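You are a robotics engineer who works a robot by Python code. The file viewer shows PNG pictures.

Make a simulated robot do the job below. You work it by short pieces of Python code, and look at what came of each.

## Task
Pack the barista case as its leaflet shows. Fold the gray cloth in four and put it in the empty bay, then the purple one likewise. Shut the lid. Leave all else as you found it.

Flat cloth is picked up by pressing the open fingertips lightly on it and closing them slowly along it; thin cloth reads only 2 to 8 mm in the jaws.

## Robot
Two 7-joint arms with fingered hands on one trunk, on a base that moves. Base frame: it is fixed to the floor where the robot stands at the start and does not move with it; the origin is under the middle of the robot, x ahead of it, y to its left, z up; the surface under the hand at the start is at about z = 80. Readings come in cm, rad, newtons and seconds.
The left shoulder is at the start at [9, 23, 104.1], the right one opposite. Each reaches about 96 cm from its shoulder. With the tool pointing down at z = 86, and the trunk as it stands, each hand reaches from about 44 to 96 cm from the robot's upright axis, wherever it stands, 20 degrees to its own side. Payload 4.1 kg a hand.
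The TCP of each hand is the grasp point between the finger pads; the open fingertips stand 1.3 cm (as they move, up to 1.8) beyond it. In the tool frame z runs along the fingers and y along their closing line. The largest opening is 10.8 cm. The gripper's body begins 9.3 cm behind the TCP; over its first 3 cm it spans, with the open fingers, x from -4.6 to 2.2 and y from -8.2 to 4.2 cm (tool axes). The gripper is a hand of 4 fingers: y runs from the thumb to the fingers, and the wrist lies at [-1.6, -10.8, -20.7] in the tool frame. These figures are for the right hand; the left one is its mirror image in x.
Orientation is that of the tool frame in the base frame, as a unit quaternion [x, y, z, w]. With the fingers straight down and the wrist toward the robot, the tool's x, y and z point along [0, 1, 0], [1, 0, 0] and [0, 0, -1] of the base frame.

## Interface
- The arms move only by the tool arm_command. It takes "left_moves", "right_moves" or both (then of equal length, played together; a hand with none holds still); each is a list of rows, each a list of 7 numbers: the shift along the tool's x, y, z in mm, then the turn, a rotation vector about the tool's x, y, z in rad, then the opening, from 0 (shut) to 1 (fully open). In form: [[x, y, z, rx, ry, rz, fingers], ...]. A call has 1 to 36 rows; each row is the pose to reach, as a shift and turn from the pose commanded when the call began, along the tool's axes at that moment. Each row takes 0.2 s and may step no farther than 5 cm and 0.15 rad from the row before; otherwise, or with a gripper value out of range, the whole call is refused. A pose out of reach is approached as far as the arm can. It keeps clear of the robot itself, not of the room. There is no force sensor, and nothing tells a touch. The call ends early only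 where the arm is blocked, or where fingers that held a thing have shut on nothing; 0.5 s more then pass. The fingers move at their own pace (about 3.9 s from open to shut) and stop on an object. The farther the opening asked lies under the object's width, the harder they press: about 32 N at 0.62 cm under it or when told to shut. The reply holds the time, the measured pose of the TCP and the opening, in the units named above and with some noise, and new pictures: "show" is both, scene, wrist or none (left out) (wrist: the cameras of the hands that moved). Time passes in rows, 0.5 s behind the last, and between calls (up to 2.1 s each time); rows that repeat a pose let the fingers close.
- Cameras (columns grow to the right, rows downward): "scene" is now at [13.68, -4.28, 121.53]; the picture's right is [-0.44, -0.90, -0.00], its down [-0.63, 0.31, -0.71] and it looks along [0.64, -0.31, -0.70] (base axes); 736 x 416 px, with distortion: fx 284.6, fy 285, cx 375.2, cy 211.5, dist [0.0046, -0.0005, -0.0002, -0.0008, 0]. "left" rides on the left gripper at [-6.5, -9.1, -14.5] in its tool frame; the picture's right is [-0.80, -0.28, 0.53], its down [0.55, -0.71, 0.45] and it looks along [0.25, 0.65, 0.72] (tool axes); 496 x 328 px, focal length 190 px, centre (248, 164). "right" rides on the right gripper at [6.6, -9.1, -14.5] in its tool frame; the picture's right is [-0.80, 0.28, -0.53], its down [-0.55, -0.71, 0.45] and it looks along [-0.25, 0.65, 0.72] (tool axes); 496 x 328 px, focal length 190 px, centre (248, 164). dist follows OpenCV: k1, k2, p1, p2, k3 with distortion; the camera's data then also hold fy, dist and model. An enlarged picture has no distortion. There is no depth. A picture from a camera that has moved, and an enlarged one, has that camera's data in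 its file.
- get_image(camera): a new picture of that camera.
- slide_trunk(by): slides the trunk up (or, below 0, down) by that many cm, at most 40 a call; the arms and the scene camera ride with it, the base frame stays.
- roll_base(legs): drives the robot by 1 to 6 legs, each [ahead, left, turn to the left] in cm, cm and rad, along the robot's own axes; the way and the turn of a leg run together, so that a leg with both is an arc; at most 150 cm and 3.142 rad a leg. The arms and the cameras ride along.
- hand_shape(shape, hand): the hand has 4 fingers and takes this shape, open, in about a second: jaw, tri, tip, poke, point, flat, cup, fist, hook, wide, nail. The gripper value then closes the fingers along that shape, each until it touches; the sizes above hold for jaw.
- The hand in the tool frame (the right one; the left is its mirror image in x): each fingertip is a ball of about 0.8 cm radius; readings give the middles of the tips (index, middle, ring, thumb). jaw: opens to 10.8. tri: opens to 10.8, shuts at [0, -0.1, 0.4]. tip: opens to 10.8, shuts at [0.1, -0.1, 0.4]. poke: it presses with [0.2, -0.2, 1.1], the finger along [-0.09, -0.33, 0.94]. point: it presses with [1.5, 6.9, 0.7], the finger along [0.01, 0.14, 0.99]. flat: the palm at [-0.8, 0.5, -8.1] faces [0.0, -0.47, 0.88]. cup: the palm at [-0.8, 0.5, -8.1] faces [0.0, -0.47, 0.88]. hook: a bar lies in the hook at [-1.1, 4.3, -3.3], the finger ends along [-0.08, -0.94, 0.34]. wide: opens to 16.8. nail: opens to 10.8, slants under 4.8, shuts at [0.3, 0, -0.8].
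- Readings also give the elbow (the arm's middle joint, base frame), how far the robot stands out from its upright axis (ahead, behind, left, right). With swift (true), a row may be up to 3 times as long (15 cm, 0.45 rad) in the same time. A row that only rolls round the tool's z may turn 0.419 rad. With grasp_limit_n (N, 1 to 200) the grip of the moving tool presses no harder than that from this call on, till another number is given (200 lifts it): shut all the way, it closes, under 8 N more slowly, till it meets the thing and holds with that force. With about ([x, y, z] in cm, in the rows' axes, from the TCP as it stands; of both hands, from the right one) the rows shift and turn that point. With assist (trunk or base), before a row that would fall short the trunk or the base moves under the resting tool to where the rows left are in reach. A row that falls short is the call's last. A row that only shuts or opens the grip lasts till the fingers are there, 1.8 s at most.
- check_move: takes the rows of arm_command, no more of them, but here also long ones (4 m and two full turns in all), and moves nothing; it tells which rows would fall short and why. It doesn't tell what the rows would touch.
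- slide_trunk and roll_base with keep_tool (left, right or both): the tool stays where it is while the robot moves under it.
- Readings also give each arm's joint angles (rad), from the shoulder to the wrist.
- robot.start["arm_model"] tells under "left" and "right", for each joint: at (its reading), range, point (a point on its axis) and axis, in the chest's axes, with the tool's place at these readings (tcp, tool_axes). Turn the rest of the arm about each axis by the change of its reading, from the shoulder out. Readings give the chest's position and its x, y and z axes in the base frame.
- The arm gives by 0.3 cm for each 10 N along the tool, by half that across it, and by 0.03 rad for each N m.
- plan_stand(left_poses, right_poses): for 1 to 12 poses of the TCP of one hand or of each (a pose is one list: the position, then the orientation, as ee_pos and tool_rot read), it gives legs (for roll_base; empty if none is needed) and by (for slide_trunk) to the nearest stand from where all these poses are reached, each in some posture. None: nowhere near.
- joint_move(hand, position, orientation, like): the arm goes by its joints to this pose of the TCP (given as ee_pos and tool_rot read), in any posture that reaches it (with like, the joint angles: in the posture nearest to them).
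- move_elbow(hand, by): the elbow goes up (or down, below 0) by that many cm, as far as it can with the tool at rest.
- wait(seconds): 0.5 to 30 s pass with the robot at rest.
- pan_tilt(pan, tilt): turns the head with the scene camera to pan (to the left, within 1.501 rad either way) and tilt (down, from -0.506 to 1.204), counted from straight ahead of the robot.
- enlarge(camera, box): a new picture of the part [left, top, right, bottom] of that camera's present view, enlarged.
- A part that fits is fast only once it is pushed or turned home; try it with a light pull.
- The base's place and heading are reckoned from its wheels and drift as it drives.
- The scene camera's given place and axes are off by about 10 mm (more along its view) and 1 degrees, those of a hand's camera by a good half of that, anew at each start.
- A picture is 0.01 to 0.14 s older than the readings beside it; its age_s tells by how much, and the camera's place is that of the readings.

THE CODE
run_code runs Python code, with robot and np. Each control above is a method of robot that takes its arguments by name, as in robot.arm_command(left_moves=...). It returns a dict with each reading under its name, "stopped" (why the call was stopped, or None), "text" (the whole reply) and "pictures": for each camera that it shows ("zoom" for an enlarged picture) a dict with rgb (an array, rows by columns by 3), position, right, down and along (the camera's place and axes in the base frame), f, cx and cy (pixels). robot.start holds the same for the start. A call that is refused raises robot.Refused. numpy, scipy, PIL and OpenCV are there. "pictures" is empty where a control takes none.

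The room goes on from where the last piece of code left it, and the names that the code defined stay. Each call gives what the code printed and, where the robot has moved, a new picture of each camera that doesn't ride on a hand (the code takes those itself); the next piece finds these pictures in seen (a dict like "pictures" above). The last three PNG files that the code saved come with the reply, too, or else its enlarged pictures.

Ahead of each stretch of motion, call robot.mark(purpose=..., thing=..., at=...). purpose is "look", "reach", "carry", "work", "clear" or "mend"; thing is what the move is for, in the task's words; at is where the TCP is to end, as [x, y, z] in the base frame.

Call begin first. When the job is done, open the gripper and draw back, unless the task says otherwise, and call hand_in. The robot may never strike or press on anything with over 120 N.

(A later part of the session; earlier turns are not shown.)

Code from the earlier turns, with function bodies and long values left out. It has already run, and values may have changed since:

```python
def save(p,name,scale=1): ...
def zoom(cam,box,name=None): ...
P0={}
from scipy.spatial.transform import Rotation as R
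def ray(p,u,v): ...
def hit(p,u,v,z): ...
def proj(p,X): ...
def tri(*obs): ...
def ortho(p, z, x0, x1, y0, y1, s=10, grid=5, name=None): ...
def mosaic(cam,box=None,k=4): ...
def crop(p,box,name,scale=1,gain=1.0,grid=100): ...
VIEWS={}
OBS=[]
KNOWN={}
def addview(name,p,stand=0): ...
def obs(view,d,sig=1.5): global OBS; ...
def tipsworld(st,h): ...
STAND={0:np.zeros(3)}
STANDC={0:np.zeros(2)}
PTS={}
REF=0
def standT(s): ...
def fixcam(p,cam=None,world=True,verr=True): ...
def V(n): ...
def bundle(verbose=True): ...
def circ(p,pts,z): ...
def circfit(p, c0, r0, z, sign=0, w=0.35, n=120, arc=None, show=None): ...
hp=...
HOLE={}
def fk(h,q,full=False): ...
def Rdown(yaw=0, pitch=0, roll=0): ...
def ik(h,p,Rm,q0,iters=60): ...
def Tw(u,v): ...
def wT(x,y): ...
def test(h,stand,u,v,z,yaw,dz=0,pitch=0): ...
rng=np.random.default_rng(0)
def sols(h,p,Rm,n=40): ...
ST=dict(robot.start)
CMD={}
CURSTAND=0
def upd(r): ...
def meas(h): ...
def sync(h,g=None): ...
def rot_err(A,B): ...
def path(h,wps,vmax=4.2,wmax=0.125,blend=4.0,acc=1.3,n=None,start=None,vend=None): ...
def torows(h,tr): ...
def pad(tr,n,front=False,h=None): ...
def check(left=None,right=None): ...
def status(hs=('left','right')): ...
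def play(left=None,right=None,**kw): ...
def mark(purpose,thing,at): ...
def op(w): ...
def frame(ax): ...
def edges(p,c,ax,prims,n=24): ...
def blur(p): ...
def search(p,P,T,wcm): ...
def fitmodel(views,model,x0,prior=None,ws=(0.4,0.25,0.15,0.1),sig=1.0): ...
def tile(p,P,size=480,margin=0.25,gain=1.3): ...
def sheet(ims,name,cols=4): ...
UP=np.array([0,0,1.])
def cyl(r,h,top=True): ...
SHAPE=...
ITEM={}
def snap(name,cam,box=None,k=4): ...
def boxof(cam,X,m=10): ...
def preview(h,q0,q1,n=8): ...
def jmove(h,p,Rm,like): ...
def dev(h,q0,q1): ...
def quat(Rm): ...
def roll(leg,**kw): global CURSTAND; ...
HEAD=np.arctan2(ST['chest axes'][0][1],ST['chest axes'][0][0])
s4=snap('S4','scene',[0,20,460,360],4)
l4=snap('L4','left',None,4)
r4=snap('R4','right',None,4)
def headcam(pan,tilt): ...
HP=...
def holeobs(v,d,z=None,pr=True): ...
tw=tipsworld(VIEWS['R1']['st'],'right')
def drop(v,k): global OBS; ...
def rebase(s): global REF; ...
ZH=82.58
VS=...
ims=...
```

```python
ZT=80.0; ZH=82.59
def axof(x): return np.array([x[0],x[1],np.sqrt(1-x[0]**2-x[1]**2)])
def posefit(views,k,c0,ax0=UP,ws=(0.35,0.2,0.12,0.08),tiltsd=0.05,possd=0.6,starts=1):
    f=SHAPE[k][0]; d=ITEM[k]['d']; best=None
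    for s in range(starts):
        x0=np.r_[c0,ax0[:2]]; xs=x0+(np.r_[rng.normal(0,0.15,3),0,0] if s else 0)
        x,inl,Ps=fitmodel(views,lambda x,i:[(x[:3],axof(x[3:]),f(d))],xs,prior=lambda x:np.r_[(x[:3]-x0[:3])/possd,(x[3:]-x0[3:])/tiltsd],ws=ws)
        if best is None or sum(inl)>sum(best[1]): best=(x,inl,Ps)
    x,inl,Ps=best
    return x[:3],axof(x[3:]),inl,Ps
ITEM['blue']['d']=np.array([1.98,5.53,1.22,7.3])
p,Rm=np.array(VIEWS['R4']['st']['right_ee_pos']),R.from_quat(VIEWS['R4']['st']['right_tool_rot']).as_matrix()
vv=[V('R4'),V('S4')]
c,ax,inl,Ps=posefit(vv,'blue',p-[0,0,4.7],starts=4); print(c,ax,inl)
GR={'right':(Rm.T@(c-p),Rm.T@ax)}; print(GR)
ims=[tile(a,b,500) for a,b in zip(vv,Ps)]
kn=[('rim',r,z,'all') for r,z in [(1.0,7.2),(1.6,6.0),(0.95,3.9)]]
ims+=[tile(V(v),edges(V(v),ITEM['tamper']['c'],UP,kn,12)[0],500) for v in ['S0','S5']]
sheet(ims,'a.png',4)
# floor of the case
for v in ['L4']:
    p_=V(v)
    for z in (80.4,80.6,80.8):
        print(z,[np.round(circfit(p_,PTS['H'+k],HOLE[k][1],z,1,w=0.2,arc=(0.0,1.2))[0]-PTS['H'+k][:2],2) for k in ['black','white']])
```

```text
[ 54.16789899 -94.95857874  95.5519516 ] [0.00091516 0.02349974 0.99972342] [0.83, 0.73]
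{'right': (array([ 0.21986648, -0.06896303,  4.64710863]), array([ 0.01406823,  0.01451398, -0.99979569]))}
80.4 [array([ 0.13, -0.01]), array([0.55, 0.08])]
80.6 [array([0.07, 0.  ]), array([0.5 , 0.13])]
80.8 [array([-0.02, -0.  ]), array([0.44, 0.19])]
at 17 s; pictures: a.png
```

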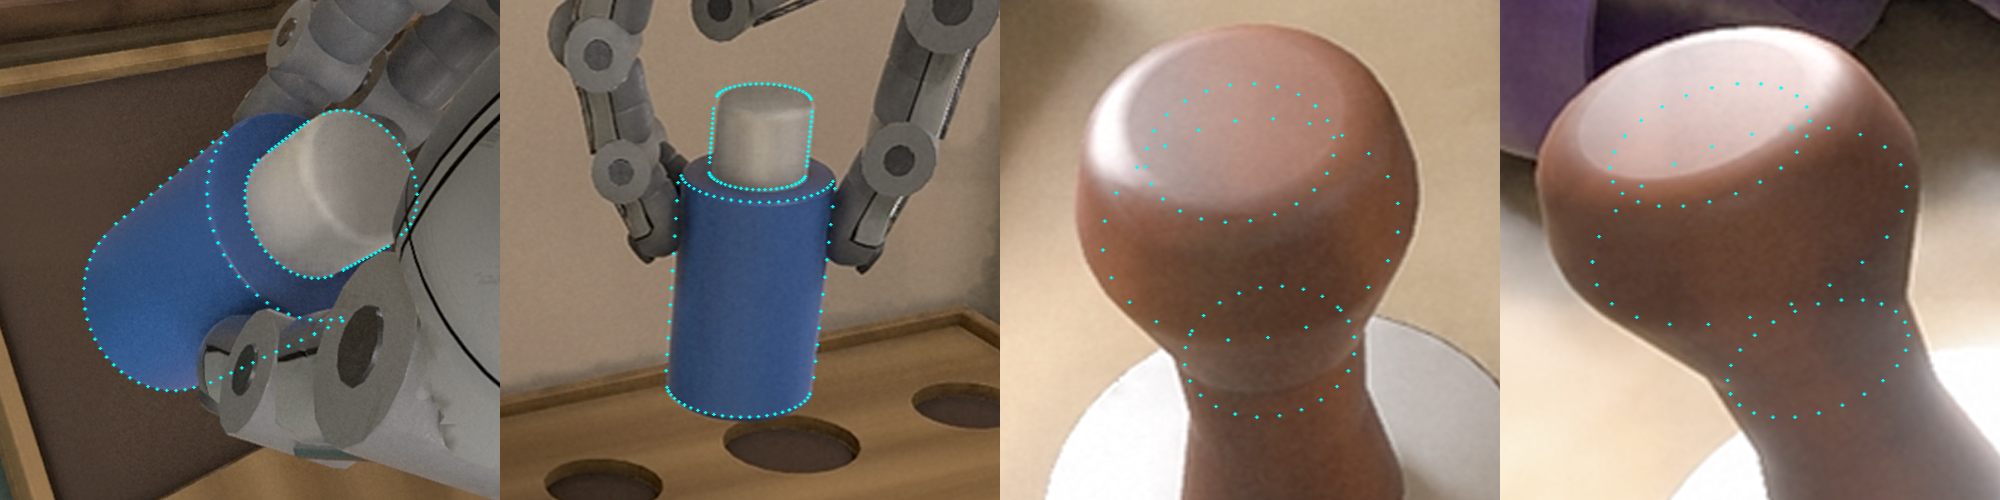

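```python
TH=-0.1306
print('ltr',wT(*PTS['ltr'][:2]).round(1),PTS['ltr'][2].round(1),'hinge',wT(*PTS['h3'][:2]).round(1),PTS['h3'][2].round(1),'blue hole',wT(*PTS['Hblue'][:2]).round(1))
def Ry(yaw,pitch=0,roll=0): return Rdown(HEAD+yaw,pitch,roll)
def align(a,b):
    v=np.cross(a,b); return R.from_rotvec(v/max(np.linalg.norm(v),1e-9)*np.arctan2(np.linalg.norm(v),a@b)).as_matrix()
def placepose(h,k,yaw,zb):
    c,ax=GR[h]; R0=Ry(yaw); Rm=align(R0@ax,UP)@R0
    return np.r_[PTS['H'+k][:2],zb]-Rm@c,Rm
pr,Rr_=placepose('right','blue',0.75,83.4)
tR=path('right',[(pr+[-3,-3,10],Rr_,None),(pr+[0,0,5],None,None),(pr,None,None,2.0)])
tc=ITEM['tamper']['c']
tL=path('left',[([50,-22,100],Ry(0),op(7)),([tc[0],tc[1],95],None,op(5.6))])
print(len(tR),len(tL)); check(left=tL,right=tR)
mark('reach','tamper',[tc[0],tc[1],95])
upd(robot.hand_shape(shape='tri',hand='left'))
mark('carry','blue bottle',pr)
n=max(len(tL),len(tR))+3
play(left=tL,right=pad(tR,n,True,'right'))
```

```text
ltr [ 90.6 -73.7] 104.2 hinge [ 86.8 -62. ] 84.0 blue hole [ 81.6 -68.2]
12 16
every row is in reach
left fingertips at the last pose, as now bent (base frame): [[49.3, -15.1, 94.9], [49.7, -13.2, 94.9], [49.9, -11.4, 95.3], [37.4, -11.9, 95.1]]
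right fingertips at the last pose, as now bent (base frame): [[73.5, -76.3, 87.9], [74.5, -78.0, 87.9], [73.4, -81.0, 95.3], [70.3, -80.1, 87.9]]
left [ 43.41 -13.42  95.29] dp [-0.14  0.09  0.29] dr [0.0002 0.0028 0.0005] w 5.61 q [ 1.45  2.1  -1.23  2.23 -1.46  1.03 -2.59] elb [7.1, 10.9, 116.0]
right [ 72.17 -78.45  88.21] dp [-0.06  0.08  0.17] dr [-0.0074 -0.0028  0.003 ] w 3.07 q [ 1.32  0.86 -0.95  0.93 -1.45  1.14  2.66] elb [32.5, -95.1, 102.2]
at 23 s; pictures: scene
```

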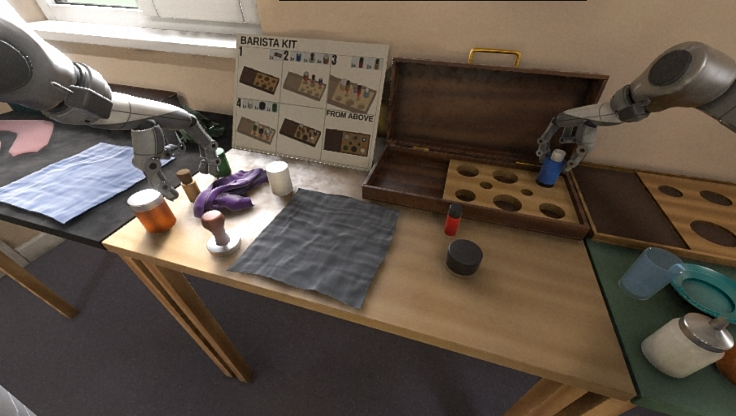

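```python
HR=dict(orange=2.745,tamper=2.945,blue=2.0,brush=1.455,red=1.308,green=2.25,black=2.945,white=2.5)
PLACED=[]; NV=[10]
def two(h,X=None,tag=None):
    NV[0]+=1; n=NV[0]
    w=snap(h[0].upper()+str(n),h,[90,40,420,300] if h=='right' else [76,40,406,300],4)
    s=snap('S%d'%n,'scene',boxof('scene',X if X is not None else [[76,-56,82],[60,-56,82],[58,-81,82],[74,-82,92],[76,-56,92]],6),6)
    return [w,s]
def hover(h,k,views=None,name='a.png',holes=None,c0=None,ax0=None,pr=True):
    views=views or two(h); p,Rm=meas(h)
    c0=p+Rm@GR[h][0] if c0 is None else c0; ax0=Rm@GR[h][1] if ax0 is None else ax0
    f=SHAPE[k][0]; d=ITEM[k]['d']; holes=holes or [j for j in HOLE if j not in PLACED]
    def model(x,i):
        e=x[5+6*i:11+6*i]; Q=R.from_rotvec(e[3:]).as_matrix(); o=views[i]['position']; T=lambda X:Q@(X-o)+o+e[:3]
        return [(T(x[:3]),Q@axof(x[3:5]),f(d))]+[(T(PTS['H'+j]),Q@UP,[('rim',HR[j],0,'all')]) for j in holes]
    x0=np.r_[c0,ax0[:2],np.zeros(12)]; sd=np.r_[[0.4]*3,0.04,0.04,[0.08]*3,[0.002]*3,[0.04]*3,[0.001]*3]
    x,inl,Ps=fitmodel(views,model,x0,prior=lambda x:2*(x-x0)/sd,ws=(0.3,0.2,0.12,0.08,0.08))
    c,ax=x[:3],axof(x[3:5]); H=PTS['H'+k]
    ims=[]
    for i,v in enumerate(views):
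        m=model(x,i); P=np.concatenate([edges(v,*a)[0] for a in [m[0]]+[m[1+n] for n,j in enumerate(holes) if j==k]]); ims.append(tile(v,P,640,0.2))
    ims.append(tile(views[0],Ps[0],640,0.03)); sheet(ims,name,3)
    # the same relation in the frame that the arm tells
    e=x[5:11]; Q=R.from_rotvec(e[3:]).as_matrix(); o=views[0]['position']; ct=Q@(c-o)+o+e[:3]
    print('foot',c.round(3),'minus hole',(c-H).round(3),'axis',ax.round(4),'inl',inl,'| wrist-view shift',(ct-c).round(2),'| vs prior',(c-c0).round(2))
    GR[h]=(Rm.T@(c-p),Rm.T@ax)
    return c,ax,views
c,ax,vv=hover('right','blue')
```

```text
foot [ 71.868 -78.192  83.565] minus hole [-0.195  0.107  0.974] axis [ 0.0051 -0.0068  1.    ] inl [0.79, 0.93] | wrist-view shift [ 0.02 -0.02  0.04] | vs prior [-0.15  0.06  0.  ]
at 23 s; pictures: a.png
```

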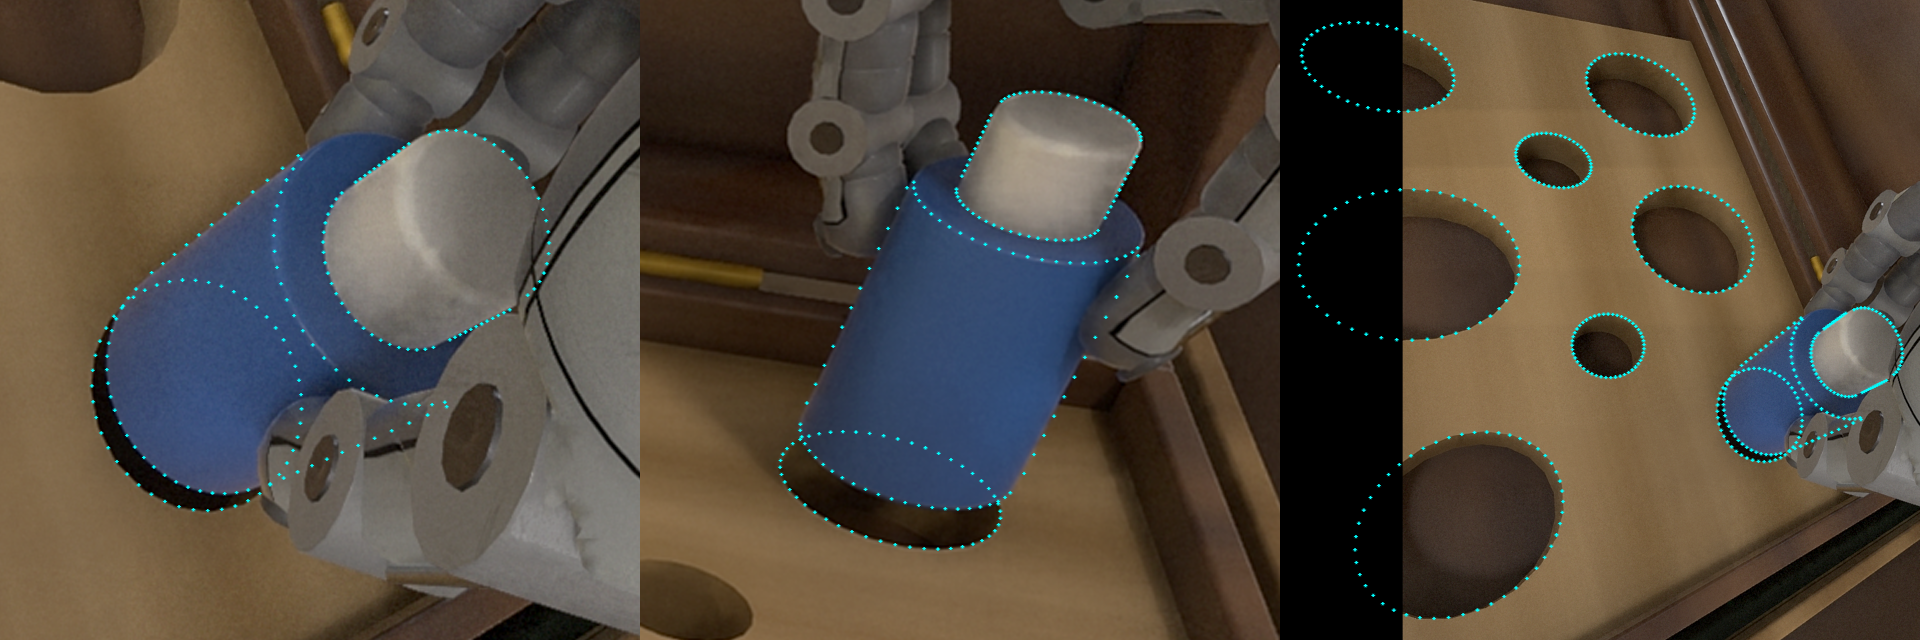

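```python
def refresh():
    r=robot.get_image(camera='scene'); upd(r); return r
r=refresh(); print([k for k in r]); status()
def corrected(h,k,c,ax,zb,tilt=True):
    """commanded pose that puts the foot on the hole's axis at height zb"""
    p,Rm,g=CMD[h]; Q=align(ax,UP) if tilt else np.eye(3)
    return np.r_[PTS['H'+k][:2],zb]+Q@(p-c),Q@Rm
p1,R1_=corrected('right','blue',c,ax,82.85)
mark('carry','blue bottle',p1)
play(right=path('right',[(p1,R1_,None)],n=3))
c,ax,vv=hover('right','blue')
```

```text
['stopped', 'text', 'taken', 'pictures']
left [ 43.41 -13.42  95.29] dp [-0.14  0.09  0.29] dr [0.0002 0.0028 0.0005] w 5.61 q [ 1.45  2.1  -1.23  2.23 -1.46  1.03 -2.59] elb [7.1, 10.9, 116.0]
right [ 72.17 -78.45  88.21] dp [-0.06  0.08  0.17] dr [-0.0074 -0.0028  0.003 ] w 3.07 q [ 1.32  0.86 -0.95  0.93 -1.45  1.14  2.66] elb [32.5, -95.1, 102.2]
right [ 72.3  -78.5   87.56] dp [-0.1   0.11  0.23] dr [-0.0007  0.0023  0.003 ] w 3.07 q [ 1.32  0.86 -0.95  0.93 -1.45  1.14  2.65] elb [32.6, -95.0, 101.8]
foot [ 71.975 -78.2    82.924] minus hole [-0.088  0.099  0.334] axis [ 0.0085 -0.0145  0.9999] inl [0.78, 0.93] | wrist-view shift [ 0.04 -0.01  0.02] | vs prior [-0.02  0.04  0.01]
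at 24 s; pictures: scene, a.png
```

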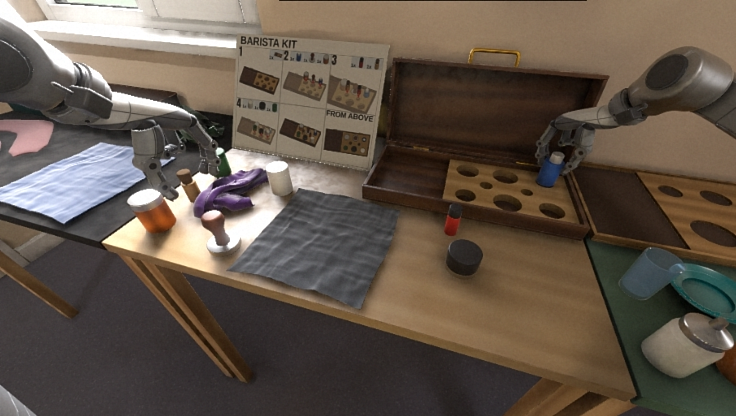

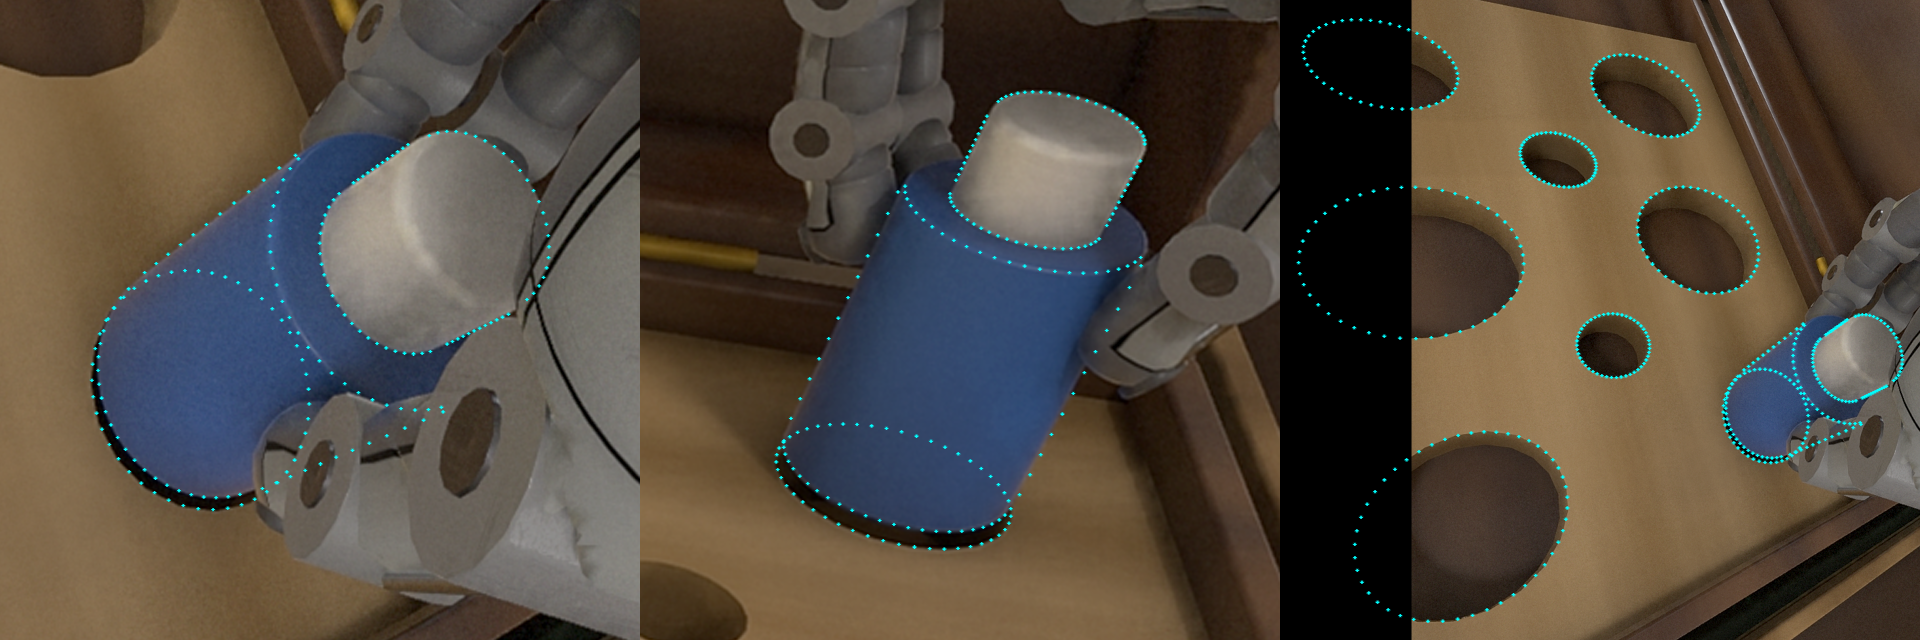

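```python
def insert(h,k,c,ax,gain=1.2,zb=80.7,other=None,**kw):
    p,Rm,g=CMD[h]; e=PTS['H'+k][:2]-c[:2]; up=c[2]-ZH
    a=p+np.r_[gain*e,-max(0,up-0.3)]; b=p+np.r_[gain*e,zb-c[2]]
    n=max(4,int(np.ceil((a[2]-b[2])/0.45)))
    tr=path(h,[(a,None,None)],n=2)+[(a+(b-a)*t,Rm,g) for t in np.linspace(0,1,n+1)[1:]]
    mark('carry',NAME[k],b)
    return play(**{h:tr},**(other or {}),**kw)
NAME=dict(blue='blue bottle',tamper='tamper',orange='orange jar',red='red stick',brush='brush',white='white tin',black='black distributor',green='green tin')
insert('right','blue',c,ax)
c,ax,vv=hover('right','blue')
```

```text
right [ 72.43 -78.62  85.48] dp [-0.08  0.1   0.37] dr [-0.0034  0.0014  0.003 ] w 3.1 q [ 1.29  0.85 -0.95  0.92 -1.45  1.11  2.63] elb [32.5, -95.0, 100.7]
foot [ 72.33  -78.369  80.886] minus hole [ 0.267 -0.071 -1.704] axis [-0.0279 -0.0041  0.9996] inl [0.72, 0.89] | wrist-view shift [0.05 0.   0.01] | vs prior [ 0.22 -0.04  0.04]
at 26 s; pictures: scene, a.png
```

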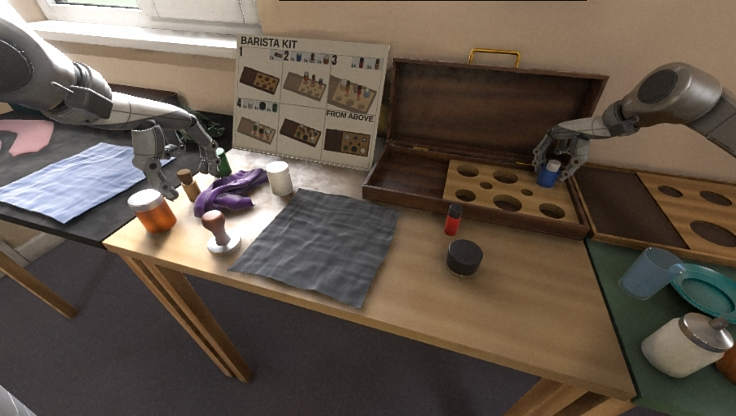

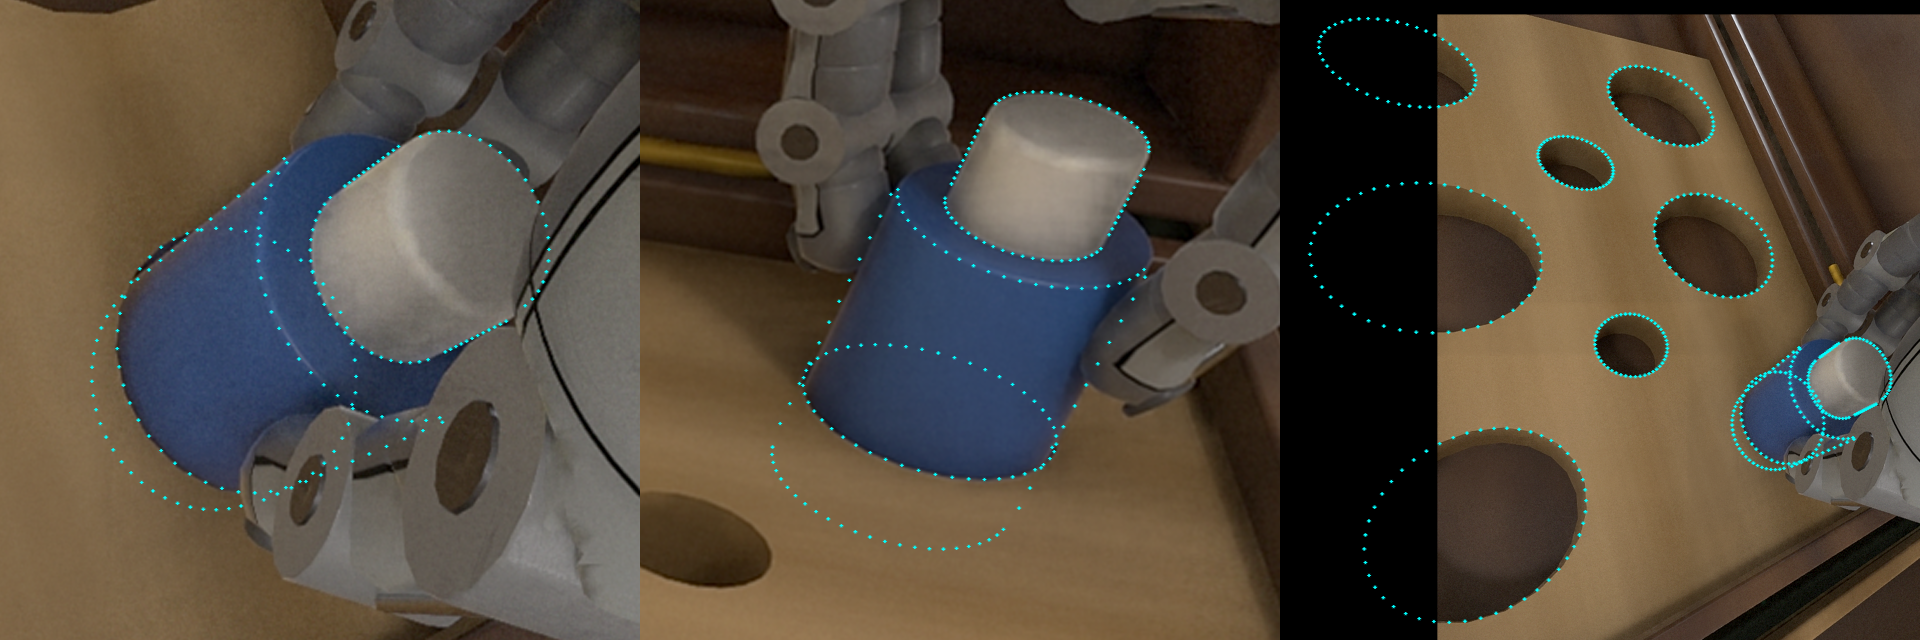

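```python
PLACED.append('blue')
def Rb(x,y,z):
    b=np.array(ST['robot x, y, heading'][:2]); return np.r_[b+R.from_rotvec([0,0,HEAD]).apply([x,y,0])[:2],z]
def toRb(p):
    b=np.array(ST['robot x, y, heading'][:2]); return R.from_rotvec([0,0,-HEAD]).apply(np.array(p)-np.r_[b,0])
p,Rm,g=CMD['right']
tR=[(p,Rm,op(5.2))]*4+path('right',[(p+[0,0,7],None,None,3),(Rb(66,-33,99),Ry(0.75),None)],start=(p,Rm,op(5.2)))
tc=ITEM['tamper']['c']
tL=path('left',[([tc[0]+0.1,tc[1]-0.08,86.5],None,None,2.5)])
mark('clear','blue bottle',tR[-1][0])
play(right=tR,left=pad(tL,len(tR),True,'left'))
def look_item(h,k,name='a.png'):
    c0=ITEM[k]['c']; X=[c0+[a,b,z] for a in(-5,5) for b in(-5,5) for z in(0,10)]
    vv=two(h,X); f=SHAPE[k][0]; d=ITEM[k]['d']
    x,inl,Ps=fitmodel(vv,lambda x,i:[(np.r_[x,ZT],UP,f(d))],c0[:2],ws=(0.3,0.2,0.1))
    p,Rm=meas(h); print(k,x.round(2),'shift',(x-c0[:2]).round(2),inl,'in tool',(Rm.T@(np.r_[x,ZT]-p)).round(2))
    sheet([tile(a,b,600,0.7) for a,b in zip(vv,Ps)],name,2); return x,inl
look_item('left','tamper')
```

```text
left [ 43.48 -13.49  86.79] dp [-0.17  0.1   0.29] dr [0.0002 0.0028 0.0005] w 5.61 q [ 1.31  2.06 -1.33  2.3  -1.7   0.83 -2.44] elb [8.7, 11.0, 115.9]
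right [ 57.22 -88.24  99.25] dp [-0.13  0.06  0.25] dr [-0.0036 -0.0026  0.0004] w 5.21 q [ 1.27  1.31 -0.83  1.36 -1.3   1.31  2.74] elb [19.8, -105.4, 107.6]
tamper [ 43.51 -13.52] shift [-0.04 -0.  ] [0.67, 0.69] in tool [-0.02  0.05  6.79]
at 31 s; pictures: scene, a.png
```

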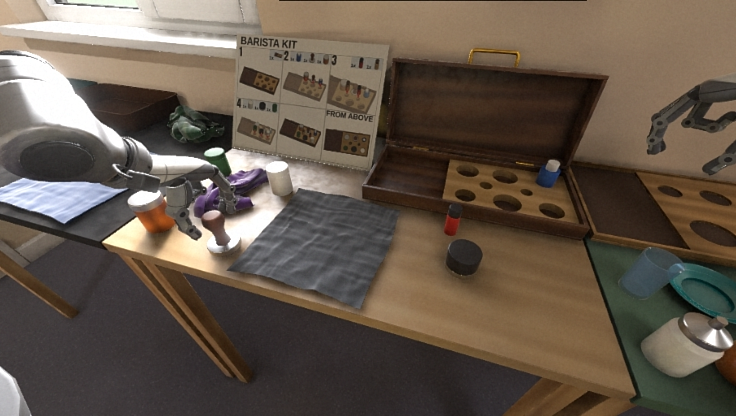

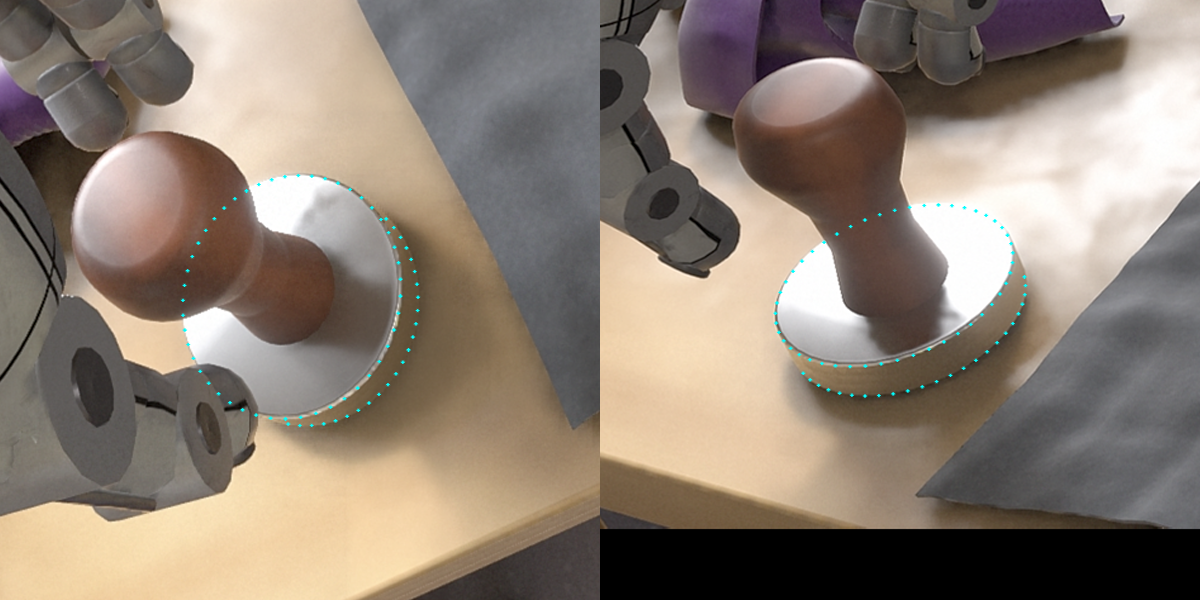

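```python
_edges=edges
def edges(p,c,ax,prims,n=24):
    P,T=_edges(p,c,ax,[q for q in prims if q[0]!='ell'],n); P=list(P);T=list(T)
    a,b,ax=frame(np.array(ax,float))
    for q in prims:
        if q[0]=='ell':   # spheroid: radius, half height, centre height
            A=np.stack([a*q[1],b*q[1],ax*q[2]],1); cc=c+q[3]*ax; o=np.linalg.solve(A,np.array(p['position'])-cc); D=np.linalg.norm(o); o=o/D
            u=np.array([0,0,1.])-o[2]*o; u/=np.linalg.norm(u); v=np.cross(o,u); rr=np.sqrt(1-1/D**2)
            for t in np.linspace(-2.0,2.0,2*n): P.append(cc+A@(o/D+rr*(np.cos(t)*u+np.sin(t)*v))); T.append(A@(-np.sin(t)*u+np.cos(t)*v))
    return np.array(P),np.array(T)
SHAPE['tamper']=(lambda d:[('rim',d[0]-0.04,0.05,'near'),('rim',d[0]-0.03,d[1],'all'),('ell',d[2],d[3],d[4])],)+SHAPE['tamper'][1:]
vv=[V('L%d'%NV[0]),V('S%d'%NV[0]),V('S0'),V('S5')]; f=SHAPE['tamper'][0]
x,inl,Ps=fitmodel(vv,lambda x,i:[(np.r_[x[:2],ZT],UP,f(x[2:]))],np.r_[43.52,-13.52,2.89,1.19,1.82,1.6,6.4]); print(x.round(2),inl)
ITEM['tamper']=dict(c=np.r_[x[:2],ZT],d=x[2:]); ims=[tile(a,b,450) for a,b in zip(vv[:2],Ps[:2])]
def grip(h,k,N,ims=[],name='a.png'):
    p,Rm,g=CMD[h]; mark('reach',NAME[k],p)
    play(**{h:[(p,Rm,0.0)]},grasp_limit_n=N); print(ST[h+'_fingertips'])
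    c0=ITEM[k]['c']; X=[c0+[a,b,z] for a in(-5,5) for b in(-5,5) for z in(0,10)]
    vv=two(h,X); c,ax,inl,Ps=posefit(vv,k,c0); p,Rm=meas(h); GR[h]=(Rm.T@(c-p),Rm.T@ax)
    print('foot',c.round(2),'axis',ax.round(3),inl,'in tool',GR[h][0].round(2))
    sheet(ims+[tile(a,b,450,0.4) for a,b in zip(vv,Ps)],name,len(ims)+2)
grip('left','tamper',16,ims)
```

```text
[ 43.53 -13.52   2.89   1.22   1.83   1.69   6.61] [0.63, 0.7, 0.87, 0.78]
left [ 43.47 -13.5   86.76] dp [-0.18  0.09  0.26] dr [0.0002 0.0028 0.0005] w 2.97 q [ 1.31  2.06 -1.33  2.3  -1.7   0.83 -2.44] elb [8.8, 11.0, 115.9]
[[-1.03, 2.15, 0.37], [0.9, 2.21, 0.37], [2.69, -0.72, -6.6], [0.11, -2.36, 0.36]]
foot [ 43.41 -13.57  80.05] axis [-0.002  0.     1.   ] [0.69, 0.72] in tool [-0.08 -0.04  6.71]
at 32 s; pictures: scene, a.png
```

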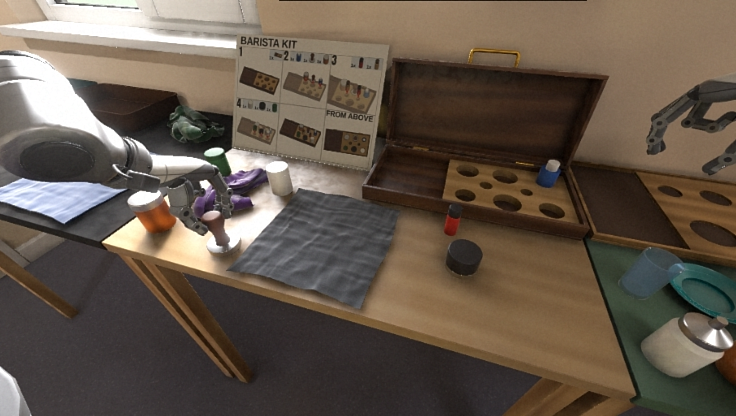

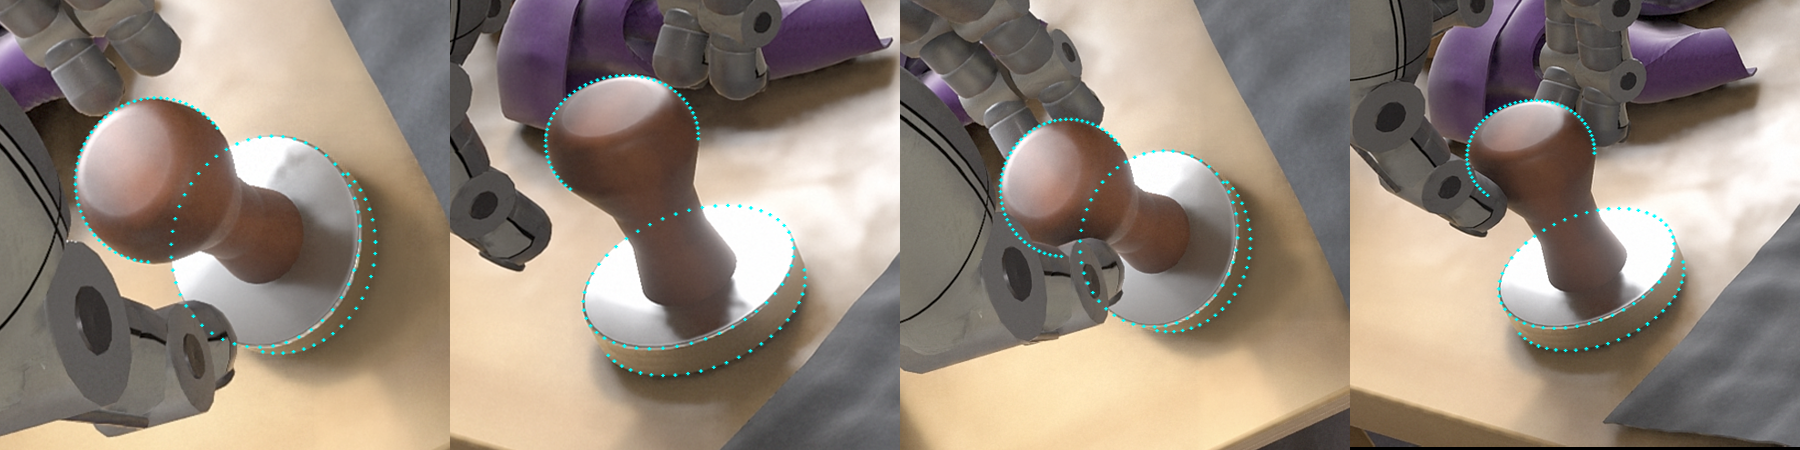

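```python
def safe(left=None,right=None):
    a={}; n=max(len(t) for t in (left,right) if t); idx=np.unique(np.linspace(0,n-1,min(n,36)).round().astype(int))
    for h,t in(('left',left),('right',right)):
        if t: t=pad(list(t),n); a[h+'_moves']=torows(h,[t[i] for i in idx])
    t=robot.check_move(**a)['text']
    if not t.startswith('every row'): raise RuntimeError(t)
def go(left=None,right=None,**kw):
    safe(left,right); return play(left=left,right=right,**kw)
BIAS={'left':np.array([-0.13,0.07,0.25]),'right':np.array([-0.09,0.1,0.2])}
def carrypath(h,k,yaw,lift=9.0,via=None,zh=ZH+0.4):
    p,Rm,g=CMD[h]; pp,Rp=placepose(h,k,yaw,zh); pp=pp-BIAS[h]; z=p[2]+lift
    w=[([p[0],p[1],z],None,None)]+(via or [])+[([pp[0],pp[1],z],Rp,None),(pp+[0,0,2.0],None,None,2.5),(pp,None,None,1.2)]
    return path(h,w,vmax=4.6,blend=5)
tL=carrypath('left','tamper',-0.2,lift=10); print(len(tL))
mark('carry','tamper',tL[-1][0]); go(left=tL)
c,ax,vv=hover('left','tamper')
```

```text
23
left [ 73.33 -69.68  89.51] dp [-0.09 -0.09  0.06] dr [ 0.0062 -0.0013  0.0027] w 2.97 q [ 1.74  0.25 -1.27  0.65 -1.84  1.13 -2.53] elb [44.3, -37.1, 109.1]
foot [ 73.338 -69.76   82.78 ] minus hole [ 0.14  -0.182  0.19 ] axis [-0.0122  0.018   0.9998] inl [0.62, 0.88] | wrist-view shift [-0.06 -0.05  0.01] | vs prior [ 0.09 -0.07 -0.02]
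at 38 s; pictures: scene, a.png
```

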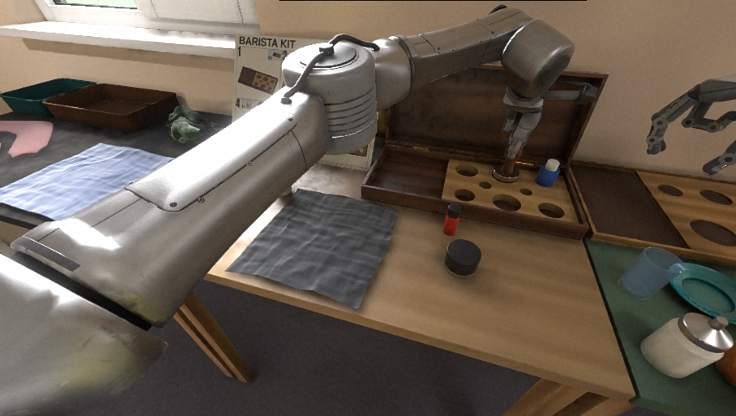

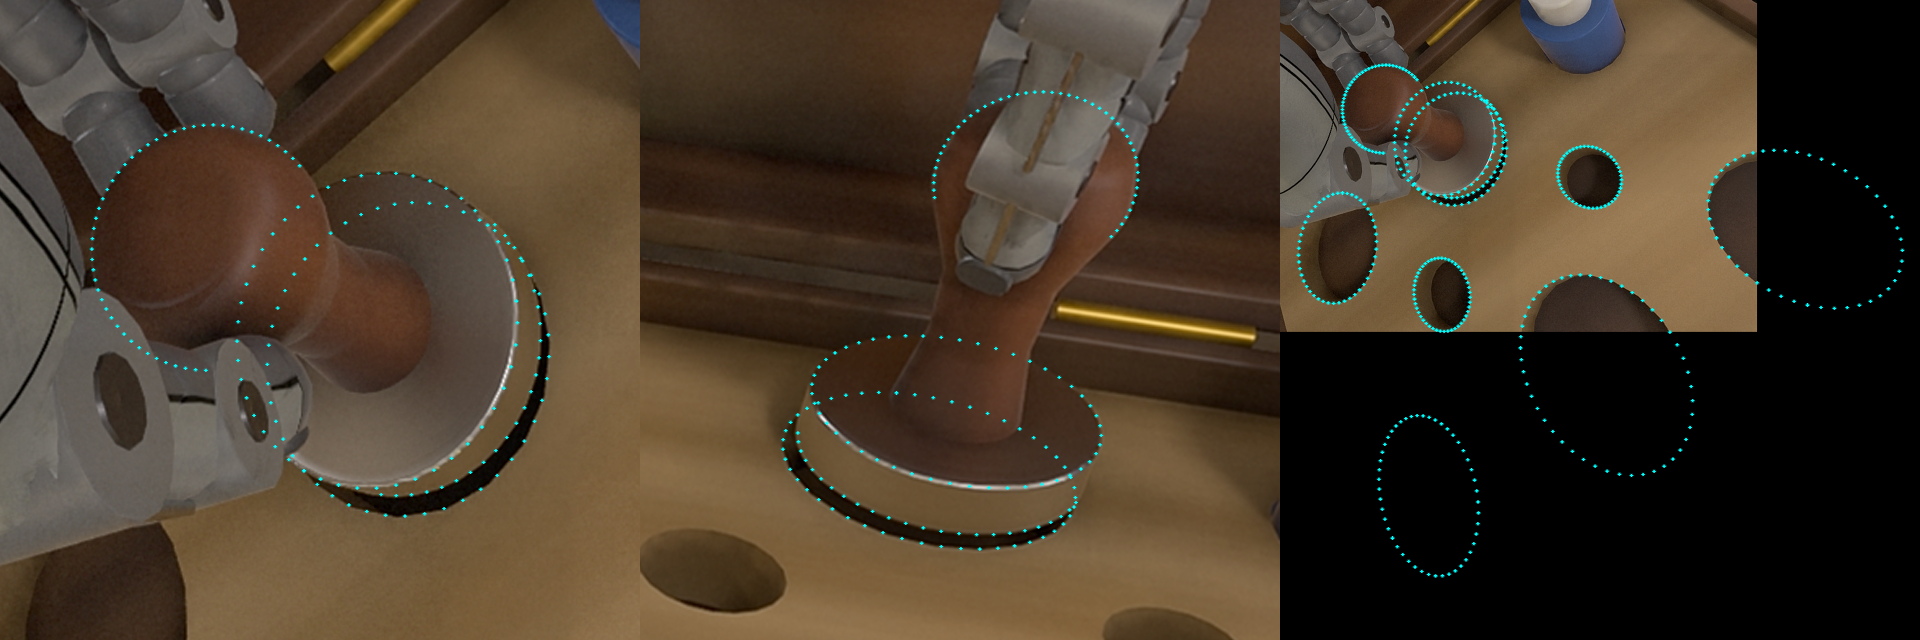

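```python
def enter(h,k,c,ax,extra=0.06,depth=0.45):
    p,Rm,g=CMD[h]; e=PTS['H'+k][:2]-c[:2]; n=np.linalg.norm(e); e=e*(1+min(extra/max(n,1e-6),0.4)); up=c[2]-ZH
    a=p+np.r_[e,-max(0,up-0.3)]; b=p+np.r_[e,-up-depth]
    tr=path(h,[(a,None,None)],n=2)+[(a+(b-a)*t,Rm,g) for t in (0.1,0.55,1.0)]
    mark('carry',NAME[k],b); z0=meas(h)[0][2]; play(**{h:tr})
    print('went down %.2f of %.2f'%(z0-meas(h)[0][2],up+depth))
    return hover(h,k)
def seat(h,k,c,zb=80.72):
    p,Rm,g=CMD[h]; b=p+[0,0,zb-c[2]]; mark('carry',NAME[k],b)
    play(**{h:path(h,[(b,None,None,0.5)])})
c,ax,vv=enter('left','tamper',c,ax)
```

```text
left [ 73.05 -69.28  88.91] dp [-0.19  0.08  0.11] dr [ 0.0062 -0.0013  0.0027] w 2.97 q [ 1.73  0.27 -1.28  0.69 -1.84  1.13 -2.5 ] elb [44.6, -36.3, 108.9]
went down 0.60 of 0.64
foot [ 73.105 -69.581  82.13 ] minus hole [-0.092 -0.003 -0.461] axis [-0.0187  0.0435  0.9989] inl [0.53, 0.86] | wrist-view shift [-0.02  0.    0.03] | vs prior [ 0.05 -0.22 -0.05]
at 40 s; pictures: scene, a.png
```

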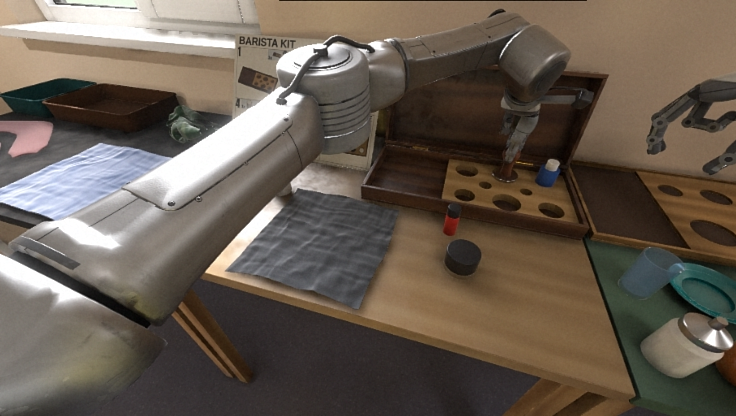

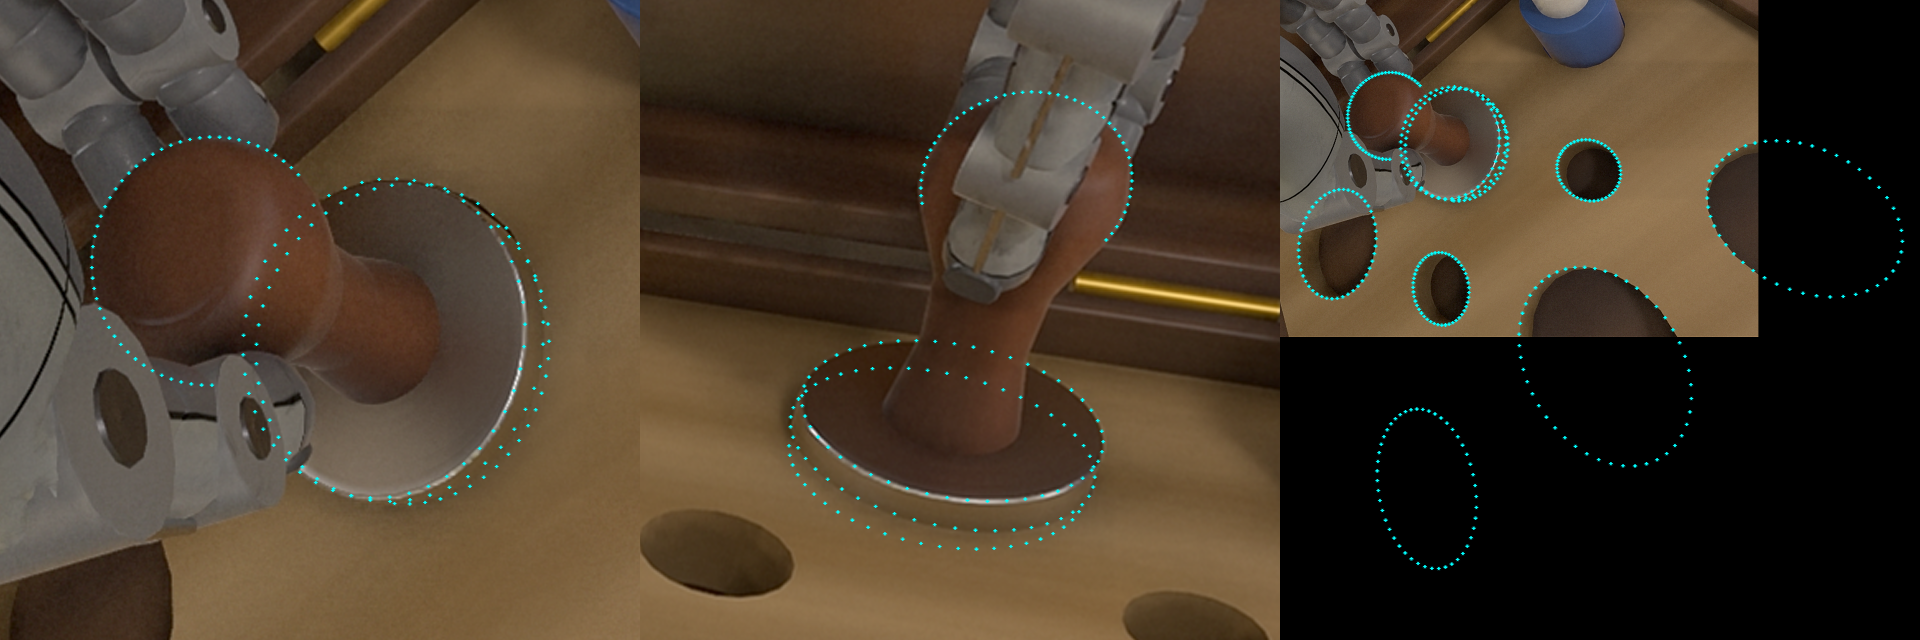

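```python
def seat(h,k,c,ax,zb=80.72,gain=0.6):
    p,Rm,g=CMD[h]; L=np.linalg.norm(GR[h][0]); top=c+ax*L; e=(PTS['H'+k][:2]-top[:2])*gain
    b=p+np.r_[e,zb-c[2]]; mark('carry',NAME[k],b); z0=meas(h)[0][2]
    play(**{h:path(h,[(b,None,None,0.5)])}); print('went down %.2f of %.2f'%(z0-meas(h)[0][2],c[2]-zb))
seat('left','tamper',c,ax)
c,ax,vv=hover('left','tamper')
```

```text
left [ 73.22 -69.42  87.62] dp [-0.15  0.12  0.22] dr [ 0.0062 -0.0013  0.0027] w 2.97 q [ 1.71  0.26 -1.28  0.68 -1.85  1.12 -2.5 ] elb [44.6, -36.6, 108.2]
went down 1.29 of 1.41
foot [ 73.371 -69.739  81.002] minus hole [ 0.174 -0.161 -1.588] axis [-0.0426  0.0586  0.9974] inl [0.54, 0.8] | wrist-view shift [-0.04 -0.03 -0.01] | vs prior [ 0.1  -0.02  0.16]
at 41 s; pictures: scene, a.png
```

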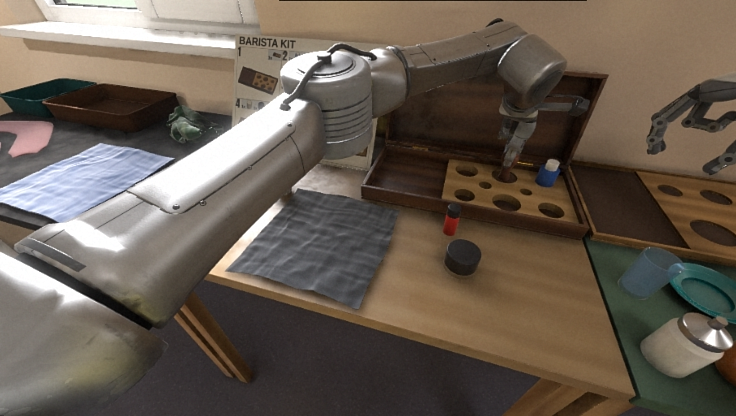

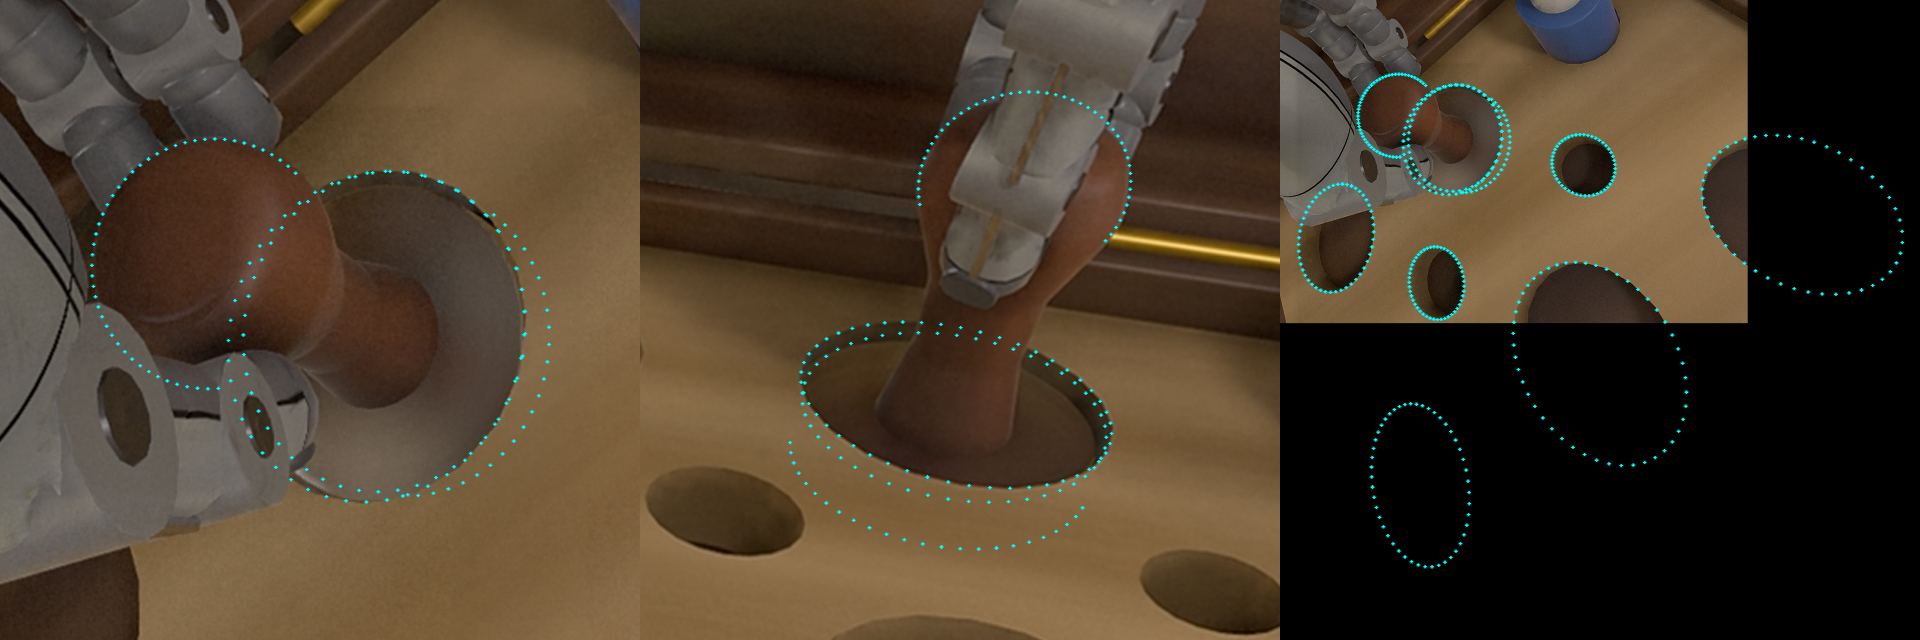

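```python
PLACED.append('tamper')
def release_to(h,w_open,k,yaw,ztip,w_next,zsafe=95.0,nrel=4,via=None):
    p,Rm,g=CMD[h]; c=ITEM[k]['c']; t=np.r_[c[:2],ztip+0.37]-BIAS[h]
    return [(p,Rm,op(w_open))]*nrel+path(h,[([p[0],p[1],zsafe],None,None,3.5)]+(via or [])+[([t[0],t[1],zsafe],Ry(yaw),op(w_next)),(t,None,None,2.5)],start=(p,Rm,op(w_open)),vmax=4.7,blend=4)
BIAS['left']=np.array([-0.15,0.09,0.27])
tL=release_to('left',5.0,'orange',0.45,85.15,7.4,96); print(len(tL))
mark('reach',NAME['orange'],tL[-1][0]); go(left=tL)
look_item('left','orange')
```

```text
30
left [46.81  2.55 85.56] dp [-0.11  0.17  0.31] dr [-0.0009  0.0056 -0.0025] w 7.33 q [ 1.34  2.15 -1.53  2.01 -1.73  0.83 -2.37] elb [5.6, 10.9, 115.8]
orange [46.75  2.44] shift [-0.01 -0.03] [0.76, 0.84] in tool [-0.09 -0.06  5.56]
at 49 s; pictures: scene, a.png
```

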